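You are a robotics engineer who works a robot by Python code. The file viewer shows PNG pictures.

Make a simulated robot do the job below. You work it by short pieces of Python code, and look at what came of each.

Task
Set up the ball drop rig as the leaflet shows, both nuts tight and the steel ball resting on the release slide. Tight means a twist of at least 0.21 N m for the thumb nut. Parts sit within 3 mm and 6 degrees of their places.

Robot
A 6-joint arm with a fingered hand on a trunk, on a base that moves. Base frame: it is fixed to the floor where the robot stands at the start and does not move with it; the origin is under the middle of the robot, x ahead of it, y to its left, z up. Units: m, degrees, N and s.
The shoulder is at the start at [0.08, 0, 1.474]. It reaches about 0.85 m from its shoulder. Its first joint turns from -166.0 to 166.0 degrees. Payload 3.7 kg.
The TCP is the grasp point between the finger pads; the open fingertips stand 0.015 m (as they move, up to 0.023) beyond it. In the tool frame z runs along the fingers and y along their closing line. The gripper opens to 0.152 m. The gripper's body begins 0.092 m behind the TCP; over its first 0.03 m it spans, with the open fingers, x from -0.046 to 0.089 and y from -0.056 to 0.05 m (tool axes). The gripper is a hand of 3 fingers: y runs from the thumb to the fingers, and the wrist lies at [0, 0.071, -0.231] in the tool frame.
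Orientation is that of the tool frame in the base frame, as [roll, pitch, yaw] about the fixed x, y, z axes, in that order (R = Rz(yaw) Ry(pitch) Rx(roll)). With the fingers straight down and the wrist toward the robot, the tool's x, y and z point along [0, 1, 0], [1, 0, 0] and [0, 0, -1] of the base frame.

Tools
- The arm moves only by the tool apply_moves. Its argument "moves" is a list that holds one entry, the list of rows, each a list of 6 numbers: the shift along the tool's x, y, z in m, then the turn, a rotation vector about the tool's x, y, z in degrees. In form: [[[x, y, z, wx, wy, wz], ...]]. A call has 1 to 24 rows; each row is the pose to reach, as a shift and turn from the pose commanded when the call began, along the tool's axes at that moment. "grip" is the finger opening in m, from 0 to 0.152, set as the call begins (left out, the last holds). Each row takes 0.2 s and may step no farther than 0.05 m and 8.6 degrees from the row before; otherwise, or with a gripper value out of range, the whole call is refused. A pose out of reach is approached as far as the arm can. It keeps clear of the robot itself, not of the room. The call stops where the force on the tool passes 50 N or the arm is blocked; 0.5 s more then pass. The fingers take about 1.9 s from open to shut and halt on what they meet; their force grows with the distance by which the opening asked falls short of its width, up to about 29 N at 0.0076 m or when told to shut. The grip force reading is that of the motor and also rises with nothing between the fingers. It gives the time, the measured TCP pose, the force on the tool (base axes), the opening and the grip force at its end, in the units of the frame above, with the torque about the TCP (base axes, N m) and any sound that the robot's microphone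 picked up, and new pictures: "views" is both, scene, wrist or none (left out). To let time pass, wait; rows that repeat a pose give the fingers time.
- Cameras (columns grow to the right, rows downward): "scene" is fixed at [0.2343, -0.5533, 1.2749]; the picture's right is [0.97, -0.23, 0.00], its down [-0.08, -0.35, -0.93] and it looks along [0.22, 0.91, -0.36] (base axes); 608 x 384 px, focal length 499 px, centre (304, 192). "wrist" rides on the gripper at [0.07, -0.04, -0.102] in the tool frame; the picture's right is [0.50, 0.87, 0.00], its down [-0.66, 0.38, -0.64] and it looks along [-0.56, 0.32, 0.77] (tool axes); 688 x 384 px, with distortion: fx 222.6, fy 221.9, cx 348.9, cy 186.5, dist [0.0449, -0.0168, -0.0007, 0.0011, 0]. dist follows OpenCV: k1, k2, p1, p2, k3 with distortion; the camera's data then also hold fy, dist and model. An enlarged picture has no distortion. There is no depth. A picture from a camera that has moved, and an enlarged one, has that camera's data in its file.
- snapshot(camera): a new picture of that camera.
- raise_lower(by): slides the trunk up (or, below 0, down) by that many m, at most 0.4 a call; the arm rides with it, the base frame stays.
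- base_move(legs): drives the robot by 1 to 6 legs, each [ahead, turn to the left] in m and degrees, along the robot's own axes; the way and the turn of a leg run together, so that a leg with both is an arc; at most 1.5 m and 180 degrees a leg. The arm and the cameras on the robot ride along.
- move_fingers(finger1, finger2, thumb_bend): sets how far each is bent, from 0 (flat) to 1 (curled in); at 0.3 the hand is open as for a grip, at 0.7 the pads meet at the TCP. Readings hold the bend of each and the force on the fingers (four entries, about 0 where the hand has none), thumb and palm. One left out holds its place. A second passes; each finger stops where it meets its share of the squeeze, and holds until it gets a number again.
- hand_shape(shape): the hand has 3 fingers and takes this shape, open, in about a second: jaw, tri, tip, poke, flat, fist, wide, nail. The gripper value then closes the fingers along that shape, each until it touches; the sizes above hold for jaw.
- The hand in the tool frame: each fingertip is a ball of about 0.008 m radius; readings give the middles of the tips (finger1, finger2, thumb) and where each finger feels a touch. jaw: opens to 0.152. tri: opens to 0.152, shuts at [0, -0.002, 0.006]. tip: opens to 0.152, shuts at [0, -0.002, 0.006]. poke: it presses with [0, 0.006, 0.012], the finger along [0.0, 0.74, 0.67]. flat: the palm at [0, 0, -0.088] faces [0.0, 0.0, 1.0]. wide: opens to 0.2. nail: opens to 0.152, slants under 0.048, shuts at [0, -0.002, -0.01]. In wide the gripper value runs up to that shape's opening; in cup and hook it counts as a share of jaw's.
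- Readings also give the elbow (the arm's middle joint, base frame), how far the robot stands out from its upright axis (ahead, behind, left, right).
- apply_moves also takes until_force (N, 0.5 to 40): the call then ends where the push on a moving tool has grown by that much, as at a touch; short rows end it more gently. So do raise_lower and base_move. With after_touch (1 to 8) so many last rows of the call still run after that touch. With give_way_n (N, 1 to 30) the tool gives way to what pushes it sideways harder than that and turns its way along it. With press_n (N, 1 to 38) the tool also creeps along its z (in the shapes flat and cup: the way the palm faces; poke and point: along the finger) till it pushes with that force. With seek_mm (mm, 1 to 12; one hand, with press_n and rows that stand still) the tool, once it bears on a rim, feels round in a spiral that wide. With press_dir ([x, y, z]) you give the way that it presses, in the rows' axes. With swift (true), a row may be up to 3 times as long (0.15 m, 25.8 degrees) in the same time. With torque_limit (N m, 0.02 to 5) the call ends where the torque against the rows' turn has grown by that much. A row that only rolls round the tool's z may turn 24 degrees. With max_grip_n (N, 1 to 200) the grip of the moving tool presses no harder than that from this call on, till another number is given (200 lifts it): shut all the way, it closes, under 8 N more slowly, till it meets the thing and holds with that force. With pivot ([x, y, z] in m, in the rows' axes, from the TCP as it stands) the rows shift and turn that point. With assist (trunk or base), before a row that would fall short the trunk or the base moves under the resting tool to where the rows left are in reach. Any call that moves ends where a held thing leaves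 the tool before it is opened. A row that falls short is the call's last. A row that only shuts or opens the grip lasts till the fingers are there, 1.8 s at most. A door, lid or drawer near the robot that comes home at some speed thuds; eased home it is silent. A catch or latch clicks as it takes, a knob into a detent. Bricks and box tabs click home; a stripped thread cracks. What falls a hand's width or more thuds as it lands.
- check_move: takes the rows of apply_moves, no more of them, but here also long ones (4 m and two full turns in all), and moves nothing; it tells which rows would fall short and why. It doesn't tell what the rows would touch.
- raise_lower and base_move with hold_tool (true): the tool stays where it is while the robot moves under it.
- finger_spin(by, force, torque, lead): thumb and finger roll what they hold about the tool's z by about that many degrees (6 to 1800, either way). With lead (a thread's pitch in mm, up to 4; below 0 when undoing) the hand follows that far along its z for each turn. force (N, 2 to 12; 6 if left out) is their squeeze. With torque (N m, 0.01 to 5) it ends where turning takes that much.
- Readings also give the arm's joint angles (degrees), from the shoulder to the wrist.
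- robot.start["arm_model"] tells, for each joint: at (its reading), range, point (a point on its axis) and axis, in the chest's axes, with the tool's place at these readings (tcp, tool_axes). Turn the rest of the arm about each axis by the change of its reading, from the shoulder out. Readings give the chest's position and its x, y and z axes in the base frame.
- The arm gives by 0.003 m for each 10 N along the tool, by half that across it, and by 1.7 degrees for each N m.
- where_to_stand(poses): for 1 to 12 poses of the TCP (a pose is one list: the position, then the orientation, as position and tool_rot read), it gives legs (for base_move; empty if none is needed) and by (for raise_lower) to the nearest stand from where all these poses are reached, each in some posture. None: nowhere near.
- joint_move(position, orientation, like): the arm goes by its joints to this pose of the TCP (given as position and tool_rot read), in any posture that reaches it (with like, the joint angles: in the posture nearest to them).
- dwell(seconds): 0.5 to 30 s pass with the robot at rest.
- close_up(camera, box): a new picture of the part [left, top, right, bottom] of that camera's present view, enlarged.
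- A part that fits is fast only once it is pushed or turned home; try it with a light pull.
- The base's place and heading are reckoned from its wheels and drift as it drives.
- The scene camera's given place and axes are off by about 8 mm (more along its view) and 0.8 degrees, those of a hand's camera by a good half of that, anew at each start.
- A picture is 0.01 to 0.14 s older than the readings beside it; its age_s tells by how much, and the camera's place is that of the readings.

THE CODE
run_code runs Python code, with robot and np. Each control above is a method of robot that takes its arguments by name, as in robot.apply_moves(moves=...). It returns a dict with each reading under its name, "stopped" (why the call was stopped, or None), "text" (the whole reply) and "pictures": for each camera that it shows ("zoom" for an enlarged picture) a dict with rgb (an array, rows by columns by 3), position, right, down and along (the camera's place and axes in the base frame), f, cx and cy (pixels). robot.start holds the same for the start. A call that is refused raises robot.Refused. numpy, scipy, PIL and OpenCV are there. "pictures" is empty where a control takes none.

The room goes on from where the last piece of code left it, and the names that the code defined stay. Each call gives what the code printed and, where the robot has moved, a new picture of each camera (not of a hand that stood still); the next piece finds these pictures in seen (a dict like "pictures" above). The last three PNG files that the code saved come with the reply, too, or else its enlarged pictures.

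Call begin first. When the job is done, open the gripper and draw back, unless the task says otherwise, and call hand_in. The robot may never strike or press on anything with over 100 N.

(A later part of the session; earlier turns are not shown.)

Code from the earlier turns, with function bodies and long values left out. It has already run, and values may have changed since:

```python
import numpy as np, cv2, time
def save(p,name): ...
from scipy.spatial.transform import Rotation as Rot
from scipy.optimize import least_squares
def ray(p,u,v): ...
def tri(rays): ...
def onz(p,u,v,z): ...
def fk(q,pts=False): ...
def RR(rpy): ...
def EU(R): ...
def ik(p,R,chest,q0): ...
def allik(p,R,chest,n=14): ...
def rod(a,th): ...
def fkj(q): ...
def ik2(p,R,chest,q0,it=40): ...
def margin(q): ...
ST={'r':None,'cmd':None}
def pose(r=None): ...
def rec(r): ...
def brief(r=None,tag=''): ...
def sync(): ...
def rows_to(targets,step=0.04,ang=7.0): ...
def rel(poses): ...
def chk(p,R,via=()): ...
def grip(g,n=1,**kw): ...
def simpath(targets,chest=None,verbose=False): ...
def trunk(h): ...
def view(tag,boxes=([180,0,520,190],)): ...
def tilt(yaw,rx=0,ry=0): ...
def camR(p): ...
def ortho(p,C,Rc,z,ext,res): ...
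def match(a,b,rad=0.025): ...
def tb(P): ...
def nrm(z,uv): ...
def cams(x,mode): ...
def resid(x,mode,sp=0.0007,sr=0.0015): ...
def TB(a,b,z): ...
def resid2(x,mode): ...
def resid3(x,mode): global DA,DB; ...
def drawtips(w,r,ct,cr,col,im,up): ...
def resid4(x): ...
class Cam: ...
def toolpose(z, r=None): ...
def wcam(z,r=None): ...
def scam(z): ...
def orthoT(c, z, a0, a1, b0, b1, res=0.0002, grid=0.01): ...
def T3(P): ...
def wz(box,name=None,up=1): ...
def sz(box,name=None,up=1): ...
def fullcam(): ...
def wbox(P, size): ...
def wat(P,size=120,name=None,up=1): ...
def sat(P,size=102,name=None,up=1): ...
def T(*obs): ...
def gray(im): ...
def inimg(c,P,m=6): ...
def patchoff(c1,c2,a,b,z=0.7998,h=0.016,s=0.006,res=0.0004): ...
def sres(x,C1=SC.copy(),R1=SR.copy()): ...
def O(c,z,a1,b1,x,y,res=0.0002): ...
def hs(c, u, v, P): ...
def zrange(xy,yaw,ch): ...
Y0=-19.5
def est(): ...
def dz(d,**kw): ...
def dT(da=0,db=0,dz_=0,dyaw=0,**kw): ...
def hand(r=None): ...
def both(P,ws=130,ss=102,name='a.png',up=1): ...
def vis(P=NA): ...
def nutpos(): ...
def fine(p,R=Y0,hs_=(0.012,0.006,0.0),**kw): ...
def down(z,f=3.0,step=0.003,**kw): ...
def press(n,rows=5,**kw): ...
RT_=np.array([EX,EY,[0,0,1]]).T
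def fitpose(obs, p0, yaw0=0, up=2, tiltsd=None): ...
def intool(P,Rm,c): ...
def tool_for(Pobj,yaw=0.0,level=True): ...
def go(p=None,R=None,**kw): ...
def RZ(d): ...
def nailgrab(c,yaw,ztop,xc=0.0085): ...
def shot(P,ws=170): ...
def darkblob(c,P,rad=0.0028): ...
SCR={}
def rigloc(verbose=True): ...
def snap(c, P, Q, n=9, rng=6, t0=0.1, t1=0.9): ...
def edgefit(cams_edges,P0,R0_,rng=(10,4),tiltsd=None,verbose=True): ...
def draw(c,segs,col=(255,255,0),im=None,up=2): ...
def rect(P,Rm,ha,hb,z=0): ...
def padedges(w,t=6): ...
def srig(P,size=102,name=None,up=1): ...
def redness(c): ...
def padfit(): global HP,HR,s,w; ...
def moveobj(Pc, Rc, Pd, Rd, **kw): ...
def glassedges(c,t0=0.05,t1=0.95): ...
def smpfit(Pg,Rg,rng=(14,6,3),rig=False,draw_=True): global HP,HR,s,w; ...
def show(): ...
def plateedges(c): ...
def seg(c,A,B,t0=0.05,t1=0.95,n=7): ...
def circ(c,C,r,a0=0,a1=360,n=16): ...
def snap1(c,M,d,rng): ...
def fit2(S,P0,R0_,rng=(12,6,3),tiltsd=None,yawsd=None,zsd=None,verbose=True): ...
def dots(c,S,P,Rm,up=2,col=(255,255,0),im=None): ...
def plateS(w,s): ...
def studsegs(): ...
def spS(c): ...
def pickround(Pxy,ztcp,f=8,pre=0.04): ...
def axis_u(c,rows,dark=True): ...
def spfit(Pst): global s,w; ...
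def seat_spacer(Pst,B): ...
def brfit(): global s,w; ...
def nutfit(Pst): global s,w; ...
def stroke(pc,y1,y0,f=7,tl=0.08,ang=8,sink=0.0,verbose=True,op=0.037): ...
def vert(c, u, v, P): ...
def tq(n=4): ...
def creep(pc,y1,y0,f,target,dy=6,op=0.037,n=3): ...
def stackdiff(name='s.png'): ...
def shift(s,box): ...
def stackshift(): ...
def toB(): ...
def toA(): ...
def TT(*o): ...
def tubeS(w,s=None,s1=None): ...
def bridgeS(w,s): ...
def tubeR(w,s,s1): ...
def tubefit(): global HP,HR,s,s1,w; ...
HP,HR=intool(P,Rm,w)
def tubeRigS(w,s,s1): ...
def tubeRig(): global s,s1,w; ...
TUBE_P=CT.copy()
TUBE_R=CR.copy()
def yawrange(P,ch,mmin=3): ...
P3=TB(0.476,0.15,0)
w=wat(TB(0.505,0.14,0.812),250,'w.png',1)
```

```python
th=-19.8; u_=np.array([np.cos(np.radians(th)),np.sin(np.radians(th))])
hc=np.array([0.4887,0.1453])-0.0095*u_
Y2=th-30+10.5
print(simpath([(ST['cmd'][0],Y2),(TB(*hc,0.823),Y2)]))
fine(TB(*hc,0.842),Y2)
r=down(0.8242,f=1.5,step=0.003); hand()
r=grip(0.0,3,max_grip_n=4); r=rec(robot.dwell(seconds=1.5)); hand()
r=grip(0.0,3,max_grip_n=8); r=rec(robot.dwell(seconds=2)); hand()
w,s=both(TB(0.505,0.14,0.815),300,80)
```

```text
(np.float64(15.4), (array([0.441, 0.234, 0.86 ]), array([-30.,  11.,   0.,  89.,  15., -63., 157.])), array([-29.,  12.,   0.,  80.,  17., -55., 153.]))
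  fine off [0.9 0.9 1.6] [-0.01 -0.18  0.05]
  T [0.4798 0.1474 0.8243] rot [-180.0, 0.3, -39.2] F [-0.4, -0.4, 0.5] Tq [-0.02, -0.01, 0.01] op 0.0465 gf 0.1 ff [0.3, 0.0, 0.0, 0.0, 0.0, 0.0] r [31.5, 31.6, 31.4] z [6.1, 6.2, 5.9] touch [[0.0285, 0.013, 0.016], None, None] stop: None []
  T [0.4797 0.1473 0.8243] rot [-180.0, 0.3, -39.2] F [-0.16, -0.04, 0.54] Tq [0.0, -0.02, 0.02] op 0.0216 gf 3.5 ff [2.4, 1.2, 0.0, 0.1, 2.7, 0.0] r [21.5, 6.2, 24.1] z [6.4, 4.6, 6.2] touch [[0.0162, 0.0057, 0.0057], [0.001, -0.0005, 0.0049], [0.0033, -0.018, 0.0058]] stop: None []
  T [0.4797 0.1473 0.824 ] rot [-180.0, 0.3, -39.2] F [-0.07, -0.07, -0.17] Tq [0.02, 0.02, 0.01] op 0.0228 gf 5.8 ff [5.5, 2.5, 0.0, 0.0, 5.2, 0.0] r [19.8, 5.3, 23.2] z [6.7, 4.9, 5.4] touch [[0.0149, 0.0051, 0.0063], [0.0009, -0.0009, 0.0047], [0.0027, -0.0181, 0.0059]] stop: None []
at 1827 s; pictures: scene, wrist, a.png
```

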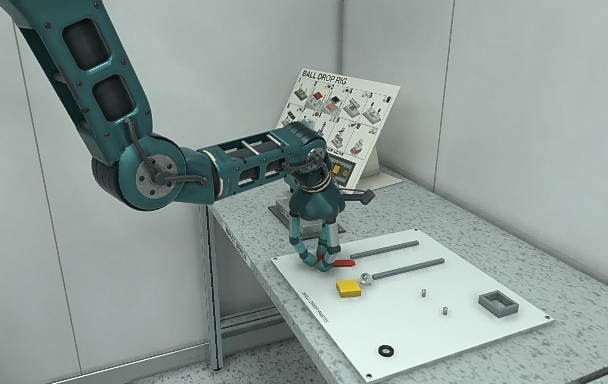

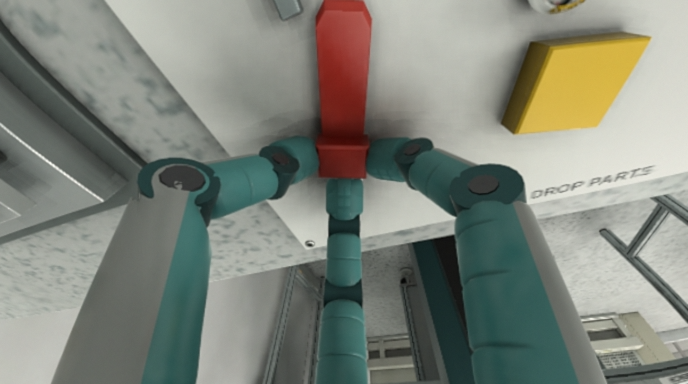

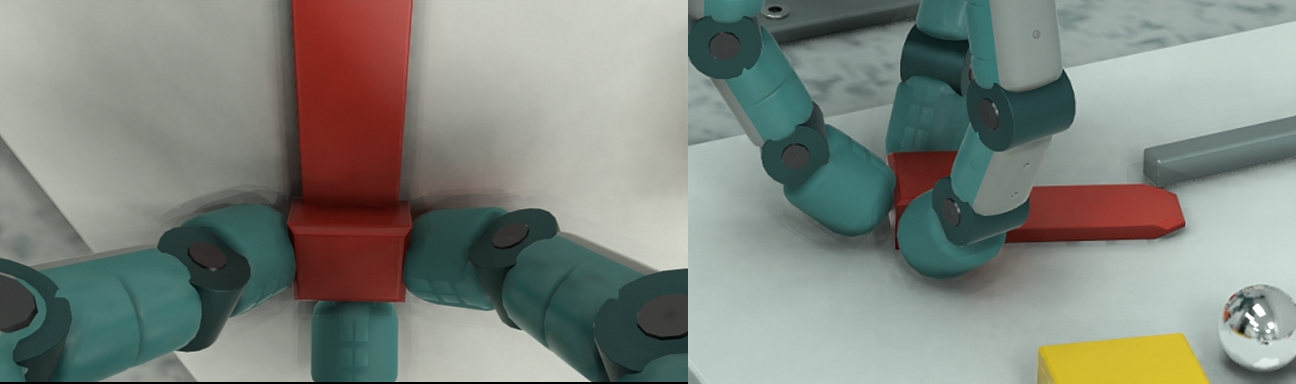

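```python
dz(0.008,step=0.004); dz(0.04,step=0.01,hold=1); hand()
SLOT=TUBE_P+TUBE_R@[-0.021,0,-0.0062]; print(T3(SLOT))
for ch in (1.405,1.36,1.32,1.28):
    print(ch,simpath([(ST['cmd'][0],Y2),(TB(0.47,0.2,0.95),Y0),(TB(0.44,0.3,1.014),Y0),(TB(0.435,0.3555,1.014),Y0),(TB(0.515,0.3555,1.014),Y0)],chest=[0,0,ch]))
    print('   ',simpath([(TB(0.435,0.3555,1.014),Y0),(TB(0.515,0.3555,1.014),Y0)],chest=[0,0,ch]))
```

```text
T [0.4788 0.1483 0.8733] rot [-180.0, 0.3, -39.2] F [-0.7, -0.1, 0.5] Tq [0.0, 0.03, 0.02] op 0.0226 gf 8.5 ff [8.1, 3.8, 0.1, 0.1, 8.0, 0.0] r [20.5, 4.8, 23.1] z [5.2, 4.7, 4.9] touch [[0.0145, 0.0053, 0.0045], [0.0019, -0.0006, 0.0046], [0.0032, -0.0179, 0.0042]] stop: None []
[0.5309 0.3553 0.9993]
1.405 (np.float64(5.5), (array([0.363, 0.429, 1.014]), array([-54.,  31.,   0.,  92.,  10., -84., 166.])), array([-48.,  41.,   0.,  72.,  15., -76., 159.]))
    (np.float64(5.5), (array([0.363, 0.429, 1.014]), array([-54.,  31.,   0.,  92.,  10., -84., 166.])), array([-48.,  41.,   0.,  72.,  15., -76., 159.]))
1.36 (np.float64(4.1), (array([0.363, 0.429, 1.014]), array([-54.,  35.,   0.,  96.,  10., -92., 168.])), array([-48.,  44.,   0.,  77.,  14., -83., 161.]))
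    (np.float64(4.1), (array([0.363, 0.429, 1.014]), array([-54.,  35.,   0.,  96.,  10., -92., 168.])), array([-48.,  44.,   0.,  77.,  14., -83., 161.]))
1.32 (np.float64(3.0), (array([0.363, 0.429, 1.014]), array([-54.,  39.,   0.,  98.,  10., -98., 169.])), array([-48.,  48.,   0.,  79.,  14., -89., 162.]))
    (np.float64(3.0), (array([0.363, 0.429, 1.014]), array([-54.,  39.,   0.,  98.,  10., -98., 169.])), array([-48.,  48.,   0.,  79.,  14., -89., 162.]))
1.28 (np.float64(1.9), (array([0.363, 0.429, 1.014]), array([ -54.,   43.,    0.,  100.,   11., -104.,  170.])), array([-48.,  51.,   0.,  81.,  14., -94., 164.]))
    (np.float64(1.9), (array([0.363, 0.429, 1.014]), array([ -54.,   43.,    0.,  100.,   11., -104.,  170.])), array([-48.,  51.,   0.,  81.,  14., -94., 164.]))
at 1830 s; pictures: scene, wrist
```

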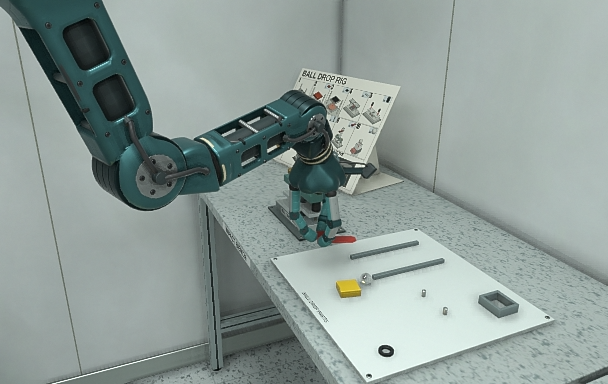

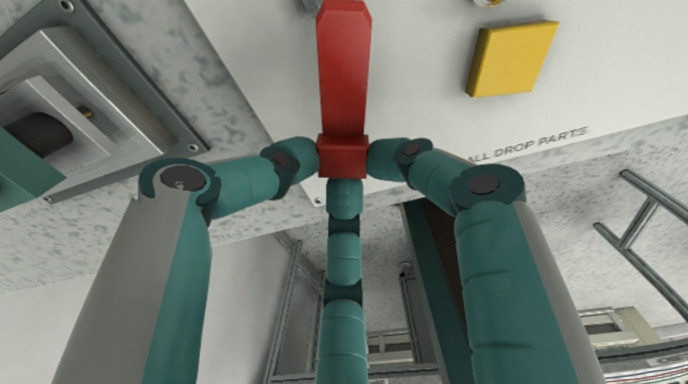

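```python
go(TB(0.47,0.19,0.93),Y0,step=0.015,ang=4)
go(TB(0.445,0.27,1.012),Y0,step=0.015)
go(TB(0.44,0.30,1.014),Y0,step=0.012)
go(TB(0.44,0.3550,1.014),Y0,step=0.008,hold=2); hand(); print(ST['r']['joint angles'])
w=wat(TB(0.49,0.355,1.0),380,'w.png',2)
s=srig(TB(0.50,0.355,1.0),70,'s.png',2)
```

```text
T [0.4379 0.3535 1.0137] rot [180.0, 0.1, -19.1] F [0.19, -0.09, -0.65] Tq [-0.01, 0.01, -0.03] op 0.0228 gf 8.5 ff [7.9, 3.7, 0.0, 0.2, 7.9, 0.1] r [20.5, 4.8, 23.1] z [5.2, 4.7, 4.9] touch [[0.0155, 0.0047, 0.0053], [0.0018, -0.0009, 0.0052], [0.003, -0.0173, 0.0051]] stop: None []
[-53.8, 31.4, 0.0, 91.2, 10.9, -84.1, 165.8]
at 1837 s; pictures: scene, wrist, w.png, s.png
```

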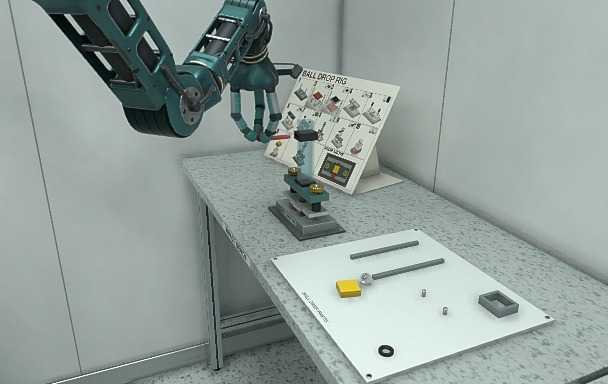

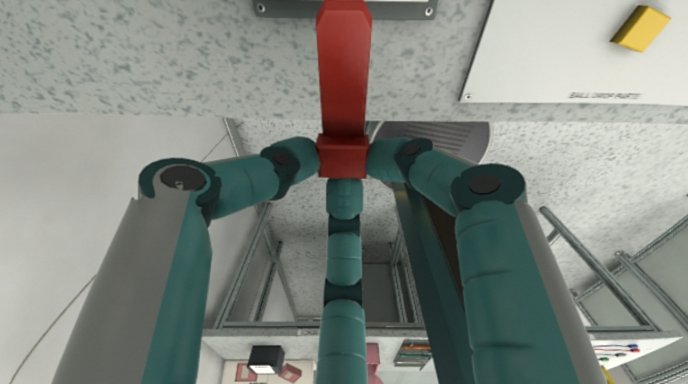

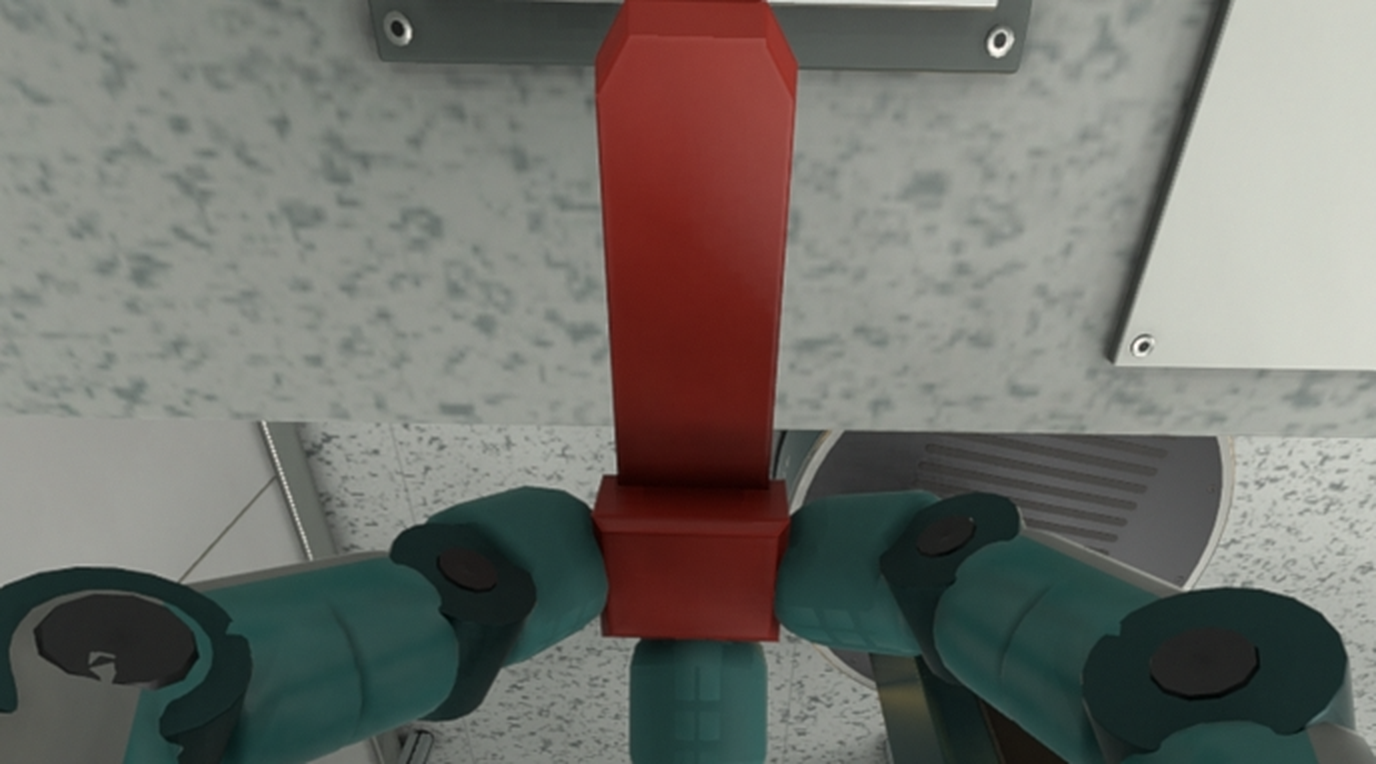

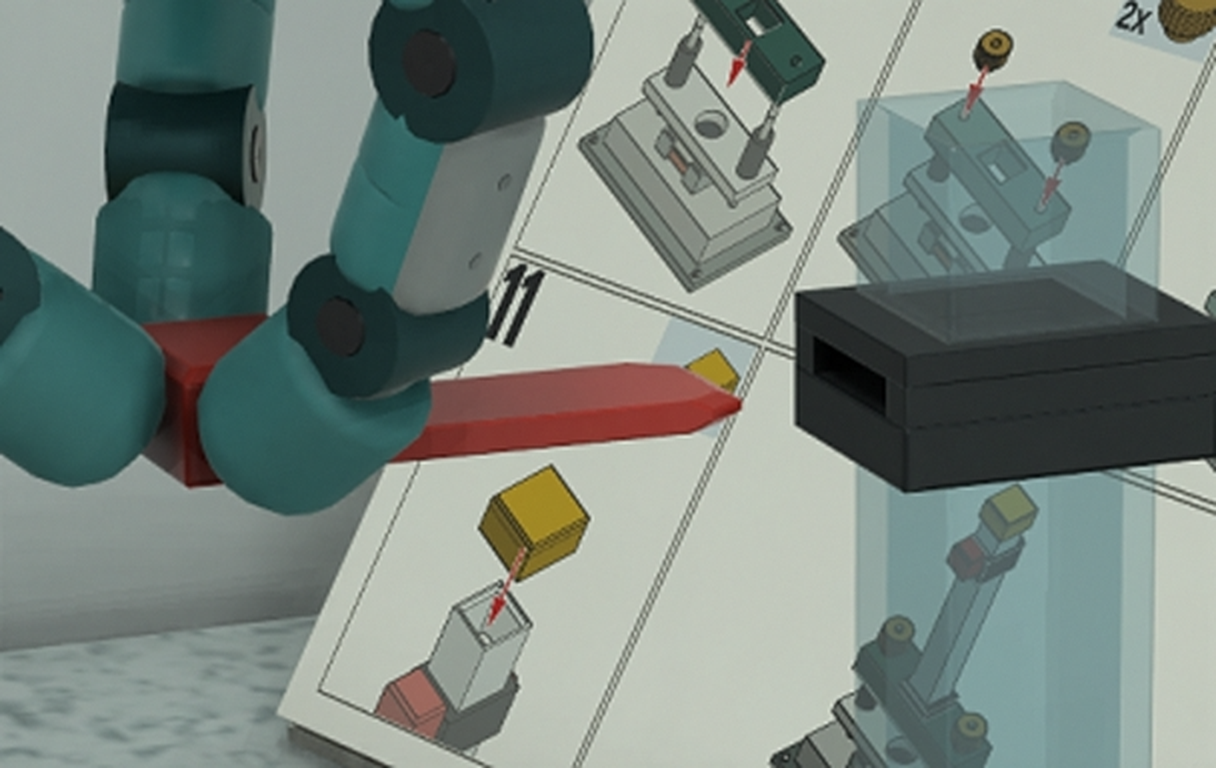

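```python
print({k:T3(v).round(4) for k,v in SCR.items()})
def rigloc2(keys=('NR','NL')):
    cs=[wat(SCR[k],115) for k in keys]; uv=[darkblob(c,SCR[k]) for c,k in zip(cs,keys)]
    piv=cs[0].tp
    def f(x):
        Rr=RZ(np.degrees(x[3])); e=[]
        for c,k,o in zip(cs,keys,uv): e+=list((c.proj(piv+Rr.T@(SCR[k]-piv-x[:3]))-o)*0.12)
        return np.r_[e,x[:3]*1000*0.05]
    x=least_squares(f,np.zeros(4),x_scale=1e-3).x
    print('  rigloc mm',(T3(x[:3])*1000).round(2),'yaw',np.degrees(x[3]).round(2))
    def fix(c):
        Rr=RZ(np.degrees(x[3])); d=Cam(c.z,piv+x[:3]+Rr@(c.C-piv),Rr@c.R); d.tp=c.tp+x[:3]; d.tR=Rr@c.tR; return d
    return fix
def slideS(w,s,xmax=44):
    S=[]
    for j in(-1,1): S+=seg(w,(4,10.5*j,2),(xmax,10.5*j,2),0,1,9)+seg(w,(0,13*j,-2),(0,13*j,10),0.1,0.6,2)
    S+=seg(w,(-20,-13,10.4),(-20,13,10.4),0.05,0.12,2)+seg(w,(-20,-13,10.4),(-20,13,10.4),0.88,0.95,2)
    S+=seg(s,(14,-10.5,-2),(xmax,-10.5,-2),0,1,8)+seg(s,(16,10.5,2),(xmax,10.5,2),0,1,8)
    S+=seg(s,(-20,-13,-2),(-20,13,-2),0.1,0.5,3)+seg(s,(-20,-13,-2),(0,-13,-2),0.05,0.15,2)
    return S
def slidefit(P0=None,R0=None,xmax=44,tip=True,keys=('NR','NL')):
    global w,s,HP,HR
    try: fix=rigloc2(keys)
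    except Exception as e: print('no rigloc',e); fix=lambda c:c
    p,R=est(); c0=p+R@HP
    w=fix(wat(c0+TB(0.017,0,0),380)); s=srig(c0+TB(0.026,0,0),70)
    S=slideS(w,s,xmax)
    if tip:
        for j in(-1,1): S+=seg(w,(46.8,10.5*j,1),(52,7*j,0.5),0.15,0.7,3)
    P,Rm=fit2(S,w.tp+w.tR@HP,w.tR@HR,rng=(20,10,5,3))
    HP,HR=intool(P,Rm,w)
    tipP=P+Rm@[0.052,0,0]
    print('  tip - slot',(TUBE_R.T@(tipP-SLOT)*1000).round(2),'root',(TUBE_R.T@(P-SLOT)*1000).round(2),'rel rot',np.degrees(Rot.from_matrix(TUBE_R.T@Rm).as_rotvec()).round(2),'HP',HP.round(4))
    save(dots(w,S,P,Rm,up=2),'w.png'); b_=dots(s,S,P,Rm,up=2)
    q=[SLOT+TUBE_R@np.array([0,y,z])/1000 for y,z in((-11,-2.5),(11,-2.5),(11,2.5),(-11,2.5))]
    b_=draw(s,[(q[i],q[(i+1)%4]) for i in range(4)],(0,255,255),b_,2); save(b_,'s.png')
    return P,Rm
p,R=est(); HP,HR=R.T@(TB(0.0215,0.0015,-0.0145)),R.T@RT_
P,Rm=slidefit()
```

```text
{'FR': array([0.5986, 0.2692, 0.807 ]), 'FL': array([0.5986, 0.4442, 0.807 ])}
no rigloc 'NR'
  fit [0.4612 0.3543 0.9998] rot [-0.71  0.95 -0.29] n 53 res med/max 0.13 0.87
  tip - slot [-17.69  -1.09  -0.36] root [-69.68  -0.41   0.48] rel rot [-0.72  0.93 -0.74] HP [ 0.0194 -0.0121  0.0143]
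at 1837 s; pictures: w.png, s.png
```

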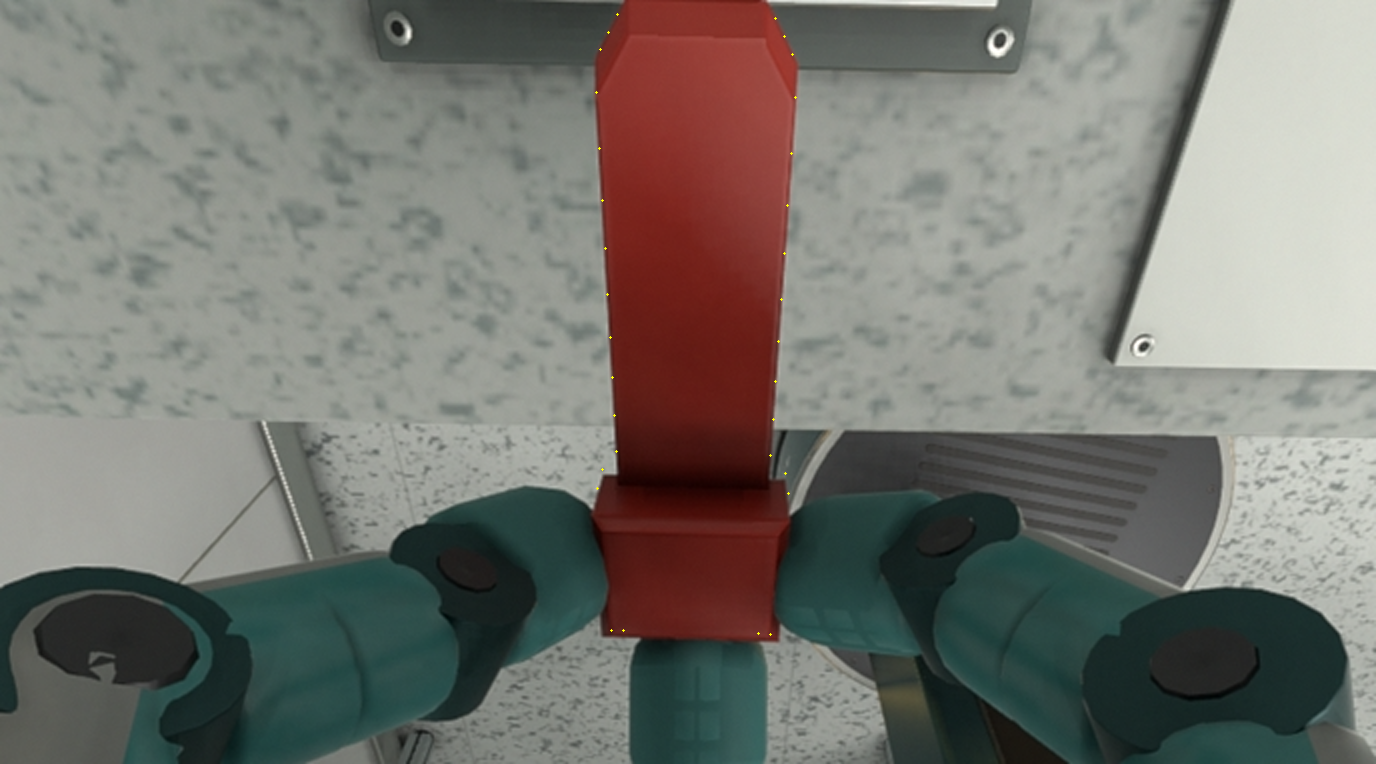

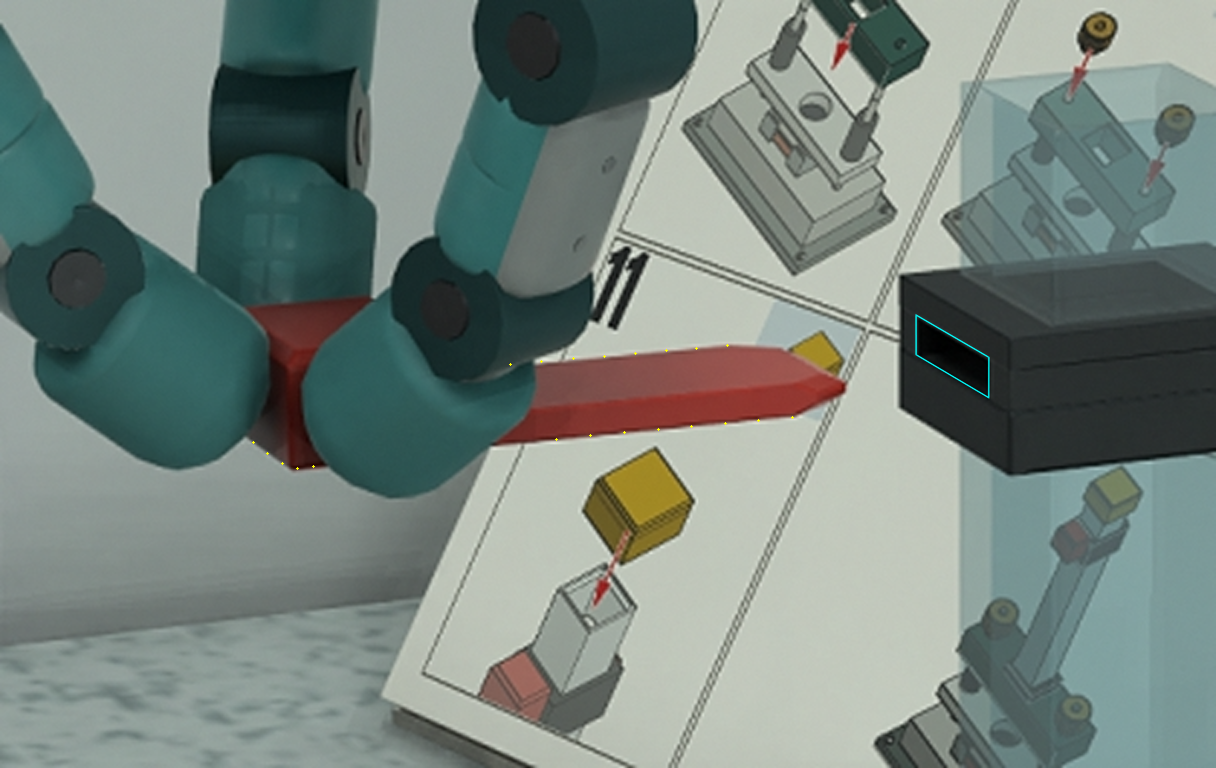

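```python
SCR['NR']=TB(0.5036,0.2692,0.807); SCR['NL']=TB(0.5036,0.4442,0.807)
P,Rm=slidefit()
moveobj(P,Rm,SLOT+TUBE_R@[-0.052-0.005,0,0],TUBE_R,step=0.003,hold=2); hand()
P,Rm=slidefit()
```

```text
rigloc mm [-0.2   0.01  1.1 ] yaw 0.02
  fit [0.4612 0.3541 0.9998] rot [-0.83  0.93  0.05] n 52 res med/max 0.09 0.98
  tip - slot [-17.74  -1.02  -0.35] root [-69.73  -0.65   0.48] rel rot [-0.84  0.92 -0.41] HP [ 0.0197 -0.012   0.0154]
  T [0.4503 0.3541 1.0126] rot [-179.1, -0.2, -19.2] F [0.35, 0.39, -0.32] Tq [0.02, -0.02, 0.02] op 0.0228 gf 7.9 ff [7.8, 3.5, 0.0, 0.0, 7.9, 0.1] r [20.5, 4.8, 23.1] z [5.2, 4.7, 4.9] touch [[0.0145, 0.0048, 0.0053], [0.0021, -0.001, 0.0048], [0.003, -0.0174, 0.0052]] stop: None []
  rigloc mm [-0.42  0.14  0.79] yaw -0.0
  fit [0.4735 0.3558 0.9984] rot [-0.07  0.11 -0.06] n 53 res med/max 0.13 1.03
  tip - slot [-5.39  0.5  -1.  ] root [-57.38   0.96  -0.92] rel rot [-0.08  0.09 -0.51] HP [ 0.0195 -0.0121  0.0154]
at 1839 s; pictures: scene, wrist, w.png, s.png
```

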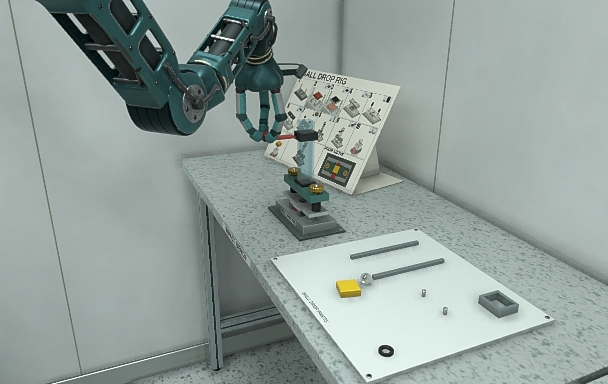

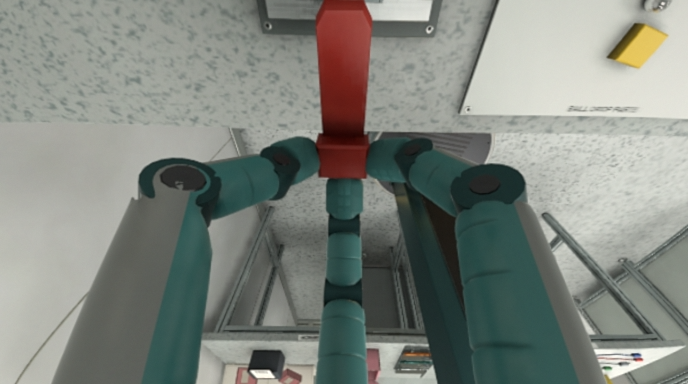

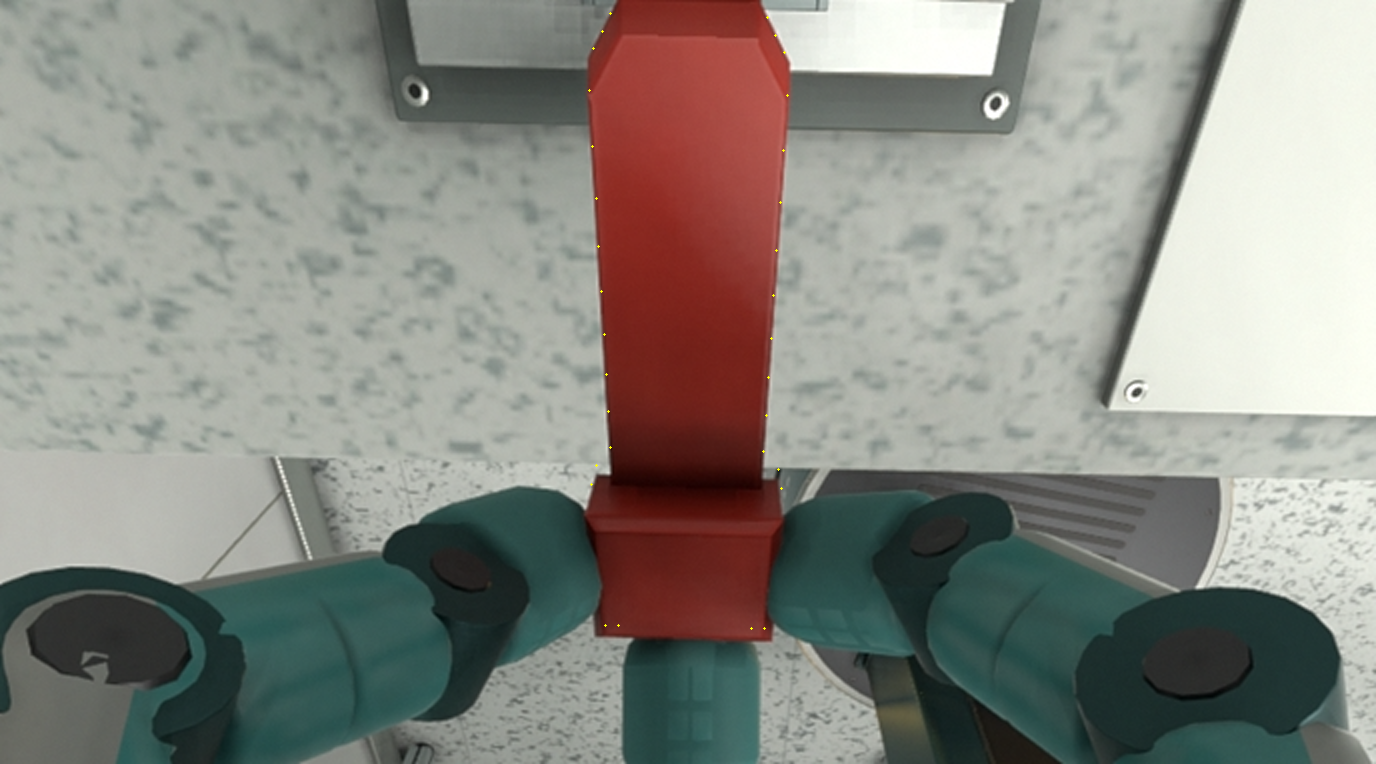

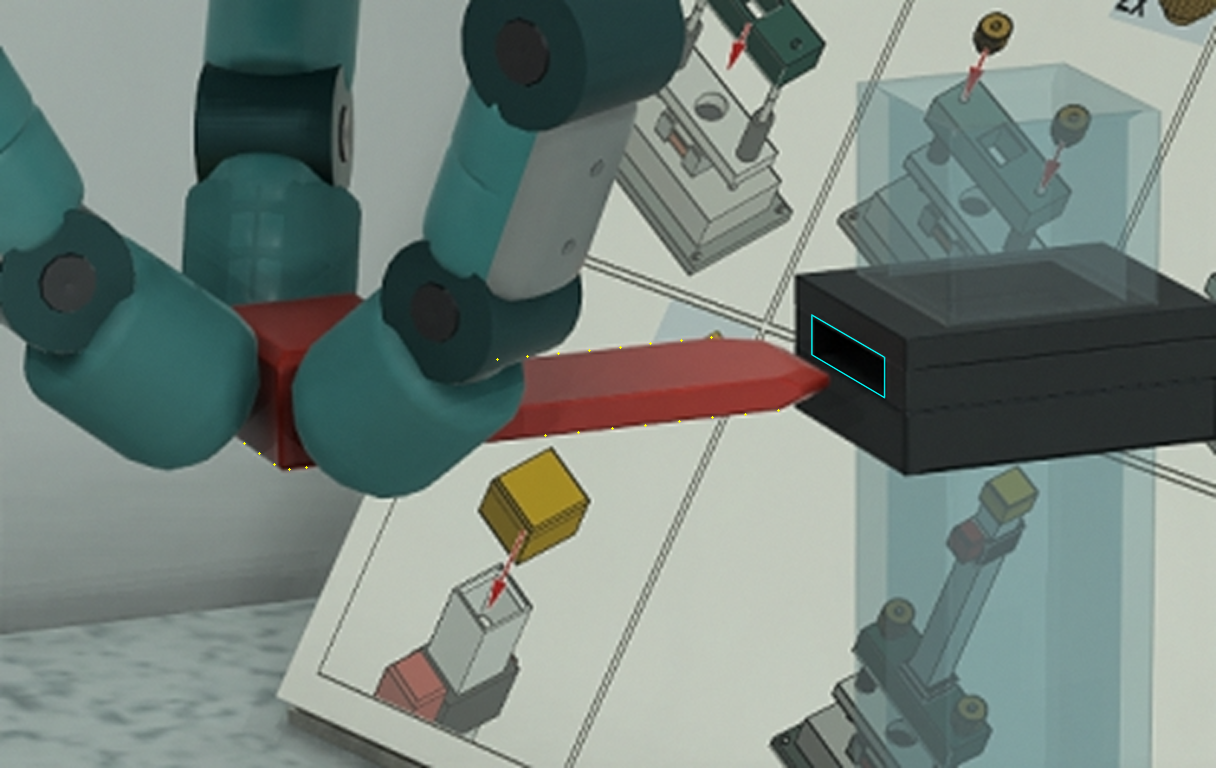

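```python
col_ref=srig(TUBE_P,60)
def colshift():
    c=srig(TUBE_P,60)
    A=cv2.cvtColor(col_ref.rgb,cv2.COLOR_RGB2GRAY).astype(np.float32); B=cv2.cvtColor(c.rgb,cv2.COLOR_RGB2GRAY).astype(np.float32)
    u,v=col_ref.proj(TUBE_P+TUBE_R@[0.021,-0.017,-0.0168]).astype(int)
    # dark area's right edge and bottom edge
    def edge(G):
        row=G[v-50:v-15,u-40:u+40].mean(0); x=(1-np.clip((row-row[:8].mean())/(np.percentile(row[-20:],50)-row[:8].mean()),0,1)).sum()
        col=G[v-20:v+25,u-22:u-6].mean(1); y=(1-np.clip((col-col[:5].mean())/(np.percentile(col[-10:],50)-col[:5].mean()),0,1)).sum()
        return np.array([x,y])
    k=np.linalg.norm(col_ref.proj(TUBE_P+[0,0,0.001])-col_ref.proj(TUBE_P))
    return ((edge(B)-edge(A))/k).round(2)
print(colshift())
moveobj(P,Rm,SLOT+TUBE_R@[-0.052-0.004,0,0],TUBE_R@RZ(-0.2),step=0.002,hold=2)
P,Rm=slidefit()
fw=TUBE_R[:,0]*[1,1,0]
go(ST['cmd'][0]+fw*0.009,step=0.0015,hold=1,until_force=2); hand(); print(colshift())
P,Rm=slidefit(tip=False,xmax=38)
```

```text
[-0.  0.]
  rigloc mm [-0.45  0.35  1.07] yaw -0.05
  fit [0.4755 0.3555 0.999 ] rot [0.48 0.12 0.55] n 51 res med/max 0.13 1.0
  tip - slot [-3.33  0.69 -0.42] root [-55.33   0.59  -0.33] rel rot [0.47 0.1  0.1 ] HP [ 0.0196 -0.0122  0.0155]
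  T [0.4619 0.3542 1.0131] rot [-178.7, -0.3, -18.6] F [-0.1, 0.3, 0.0] Tq [-0.01, 0.0, 0.02] op 0.0229 gf 8.4 ff [7.3, 3.5, 0.0, 0.0, 7.7, 0.1] r [20.5, 4.8, 23.1] z [5.2, 4.7, 4.9] touch [[0.0149, 0.0045, 0.0043], [0.0023, -0.0011, 0.0048], [0.0028, -0.0181, 0.0054]] stop: None []
[ 0.44 -0.04]
  rigloc mm [-1.85 -0.21  0.95] yaw 0.05
  fit [0.4825 0.3548 1.0001] rot [1.17 1.84 0.54] n 44 res med/max 0.18 0.9
  tip - slot [ 3.58 -0.01 -0.87] root [-48.4   -0.1    0.78] rel rot [1.16 1.82 0.08] HP [ 0.0183 -0.0116  0.0147]
at 1842 s; pictures: scene, wrist, w.png, s.png
```

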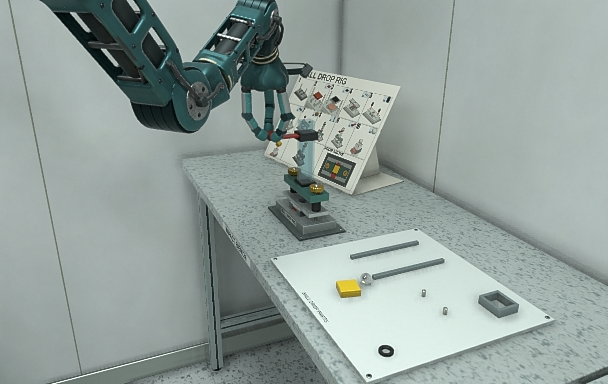

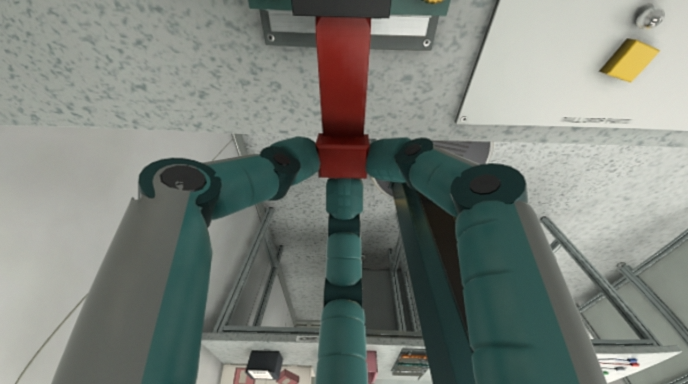

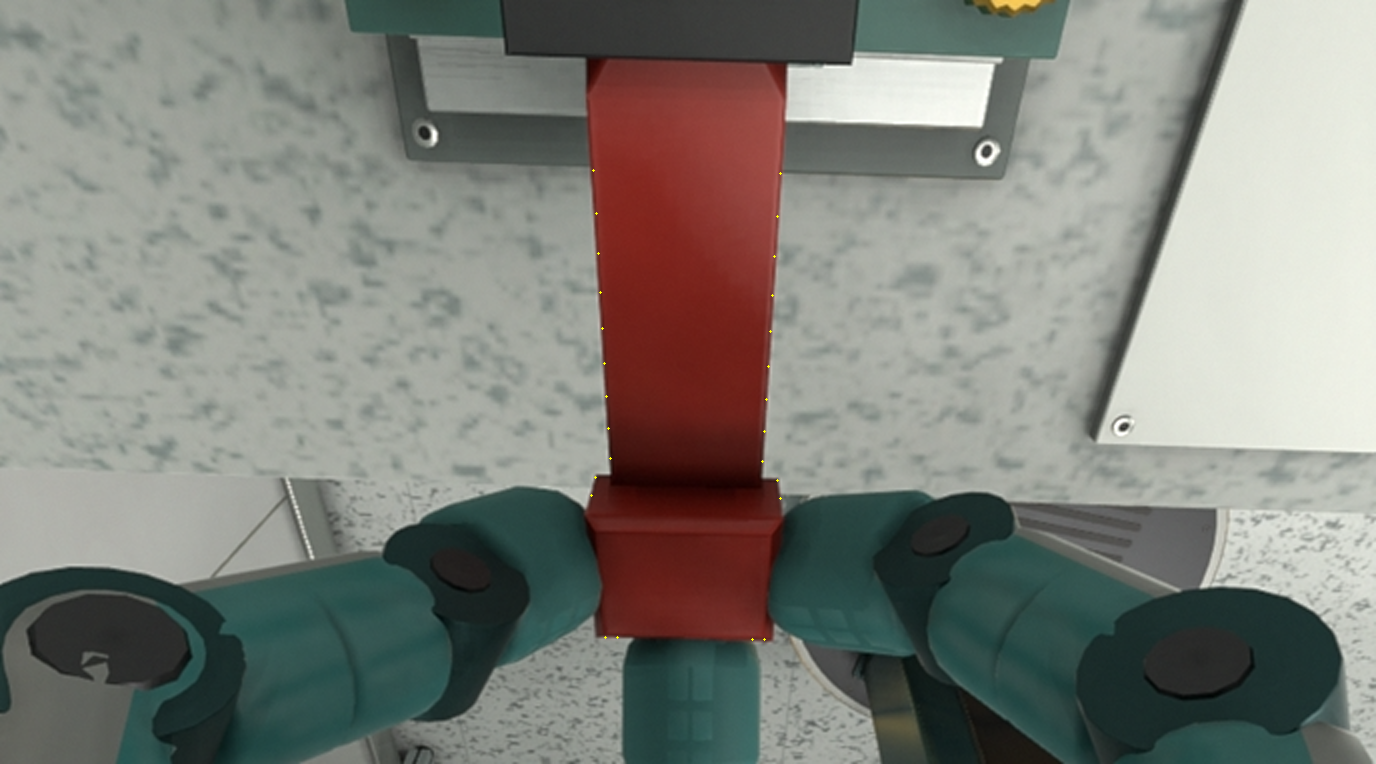

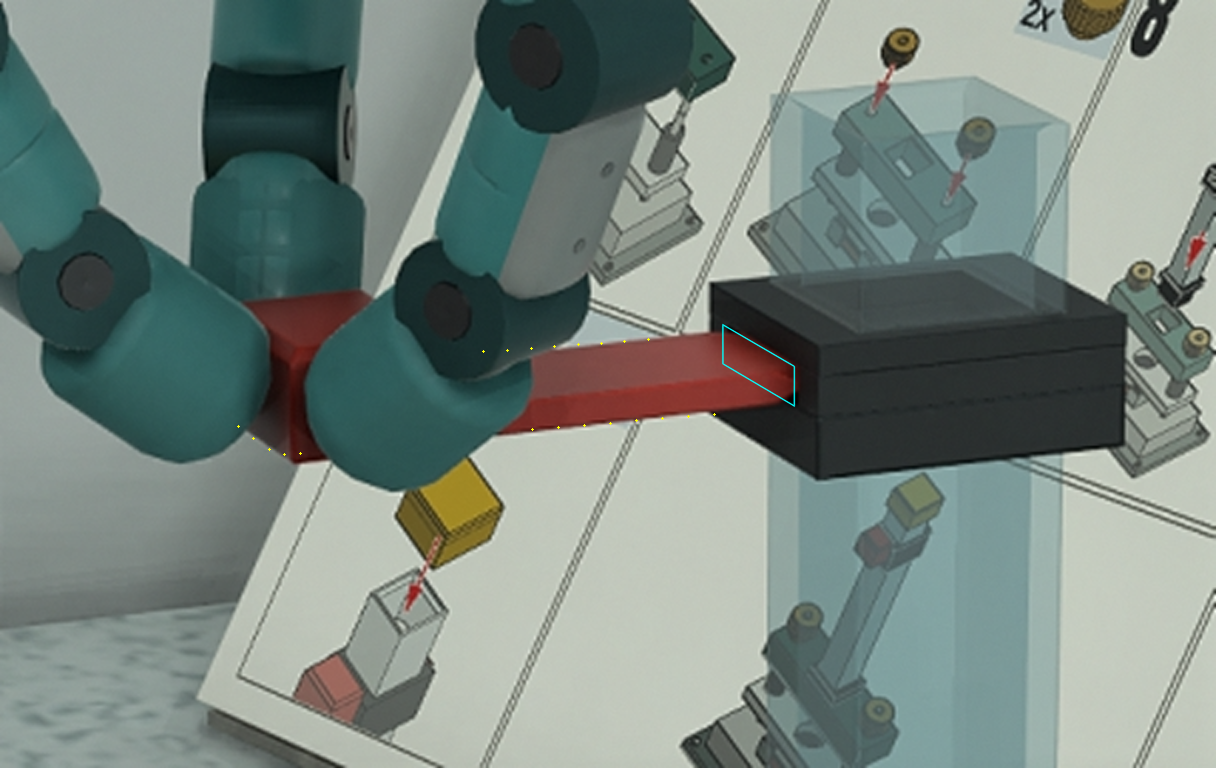

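```python
dT(0,0.0006,0.0002,hold=2); print(colshift())
for i in range(3):
    r=go(ST['cmd'][0]+fw*0.004,step=0.001,hold=1,until_force=2); cs=colshift(); print(i,cs,r['wrist_force'],r['stopped'])
    if abs(cs[0])>1.5 or r['stopped']: break
hand()
w=wat(SLOT+TB(-0.01,0,0),260,'w.png',1); s=srig(SLOT,60,'s.png',2)
```

```text
[-0.05 -0.07]
0 [-0.04 -0.03] [-0.4, 0.1, -0.7] None
1 [-0.05 -0.03] [-0.7, -0.2, -0.6] None
2 [-0.08 -0.03] [-0.6, -0.8, -0.9] None
  T [0.4746 0.3539 1.0138] rot [-178.7, -0.3, -18.6] F [-0.6, -0.8, -0.9] Tq [0.0, 0.03, -0.02] op 0.023 gf 8.3 ff [7.5, 3.3, 0.0, 0.0, 7.7, 0.0] r [20.5, 4.8, 23.1] z [5.2, 4.7, 4.9] touch [[0.0156, 0.0051, 0.005], [0.0018, -0.001, 0.0056], [0.0026, -0.019, 0.0043]] stop: None []
at 1847 s; pictures: scene, wrist, w.png, s.png
```

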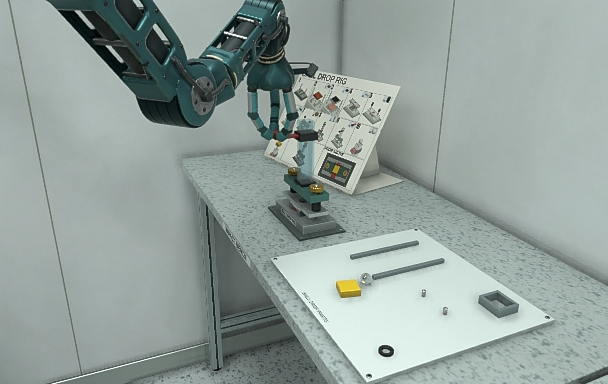

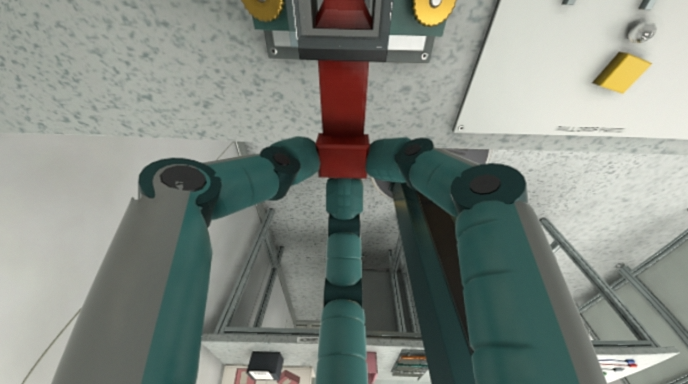

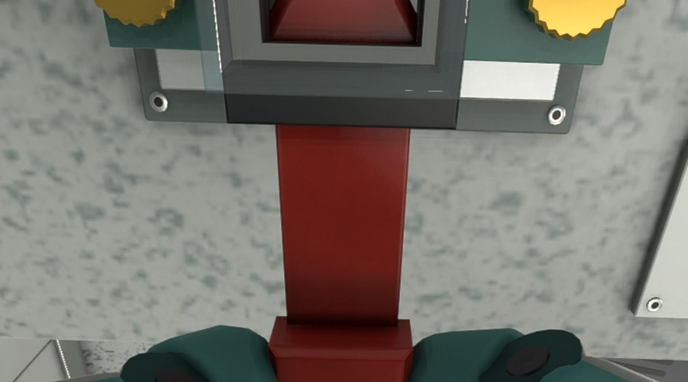

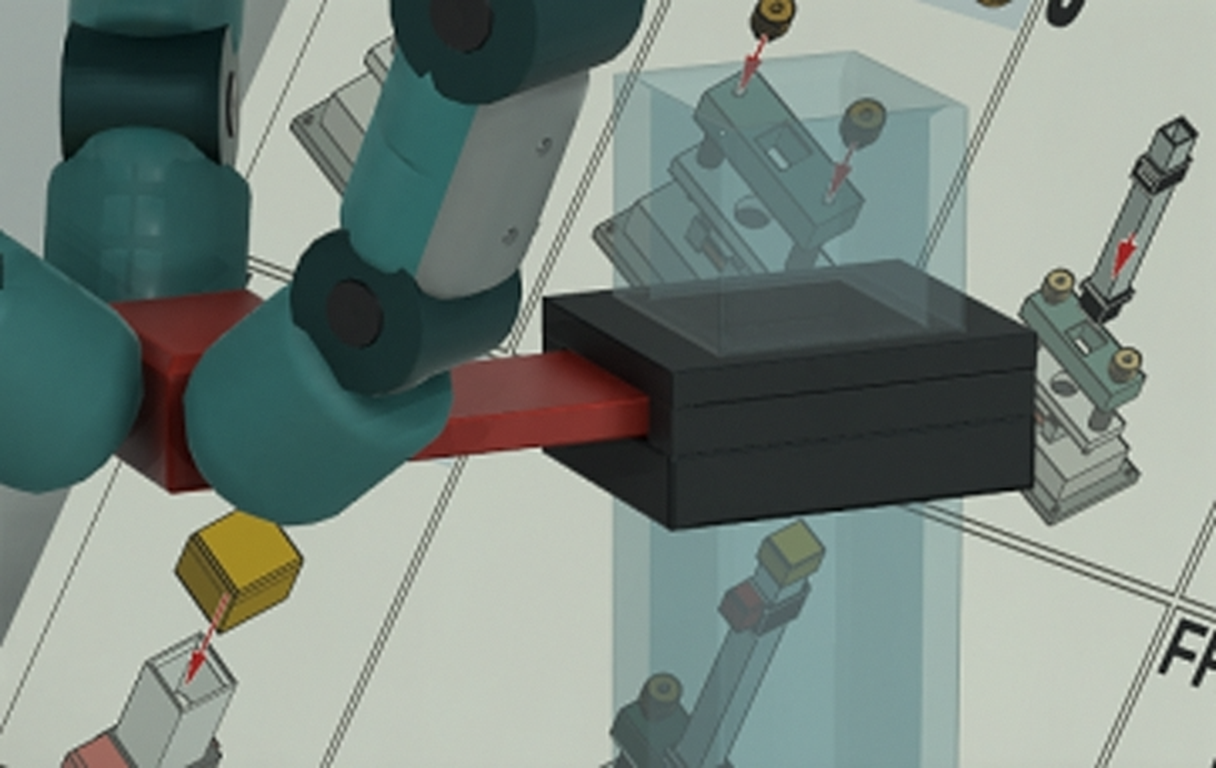

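```python
for i in range(7):
    r=go(ST['cmd'][0]+fw*0.004,step=0.001,hold=1,until_force=2); cs=colshift(); print(i,cs,r['wrist_force'],r['stopped'])
    if abs(cs[0])>1.2 or r['stopped']: break
hand()
w=wat(SLOT+TB(0.01,0,0),320,'w.png',1); s=srig(SLOT,60,'s.png',2)
```

```text
0 [-0.05 -0.03] [-0.2, -1.1, -0.8] None
1 [-0.08 -0.03] [-1.0, 0.7, 0.4] None
2 [-0.19 -0.08] [0.0, 0.0, 0.2] None
3 [-0.11 -0.09] [-0.4, -0.1, 0.3] None
4 [-0.11 -0.09] [-0.2, -0.6, 0.0] None
5 [-0.27 -0.31] [0.0, 0.5, -0.4] None
6 [-0.3  -0.35] [-0.1, 0.4, 0.2] None
  T [0.5012 0.357  1.0138] rot [-178.7, -0.3, -18.6] F [-0.1, 0.4, 0.2] Tq [-0.01, 0.01, 0.01] op 0.023 gf 8.3 ff [8.0, 3.1, 0.0, 0.0, 7.8, 0.0] r [20.5, 4.8, 23.1] z [5.2, 4.7, 4.9] touch [[0.0154, 0.005, 0.005], [0.002, -0.0014, 0.0049], [0.0026, -0.0181, 0.0058]] stop: None []
at 1858 s; pictures: scene, wrist, w.png, s.png
```

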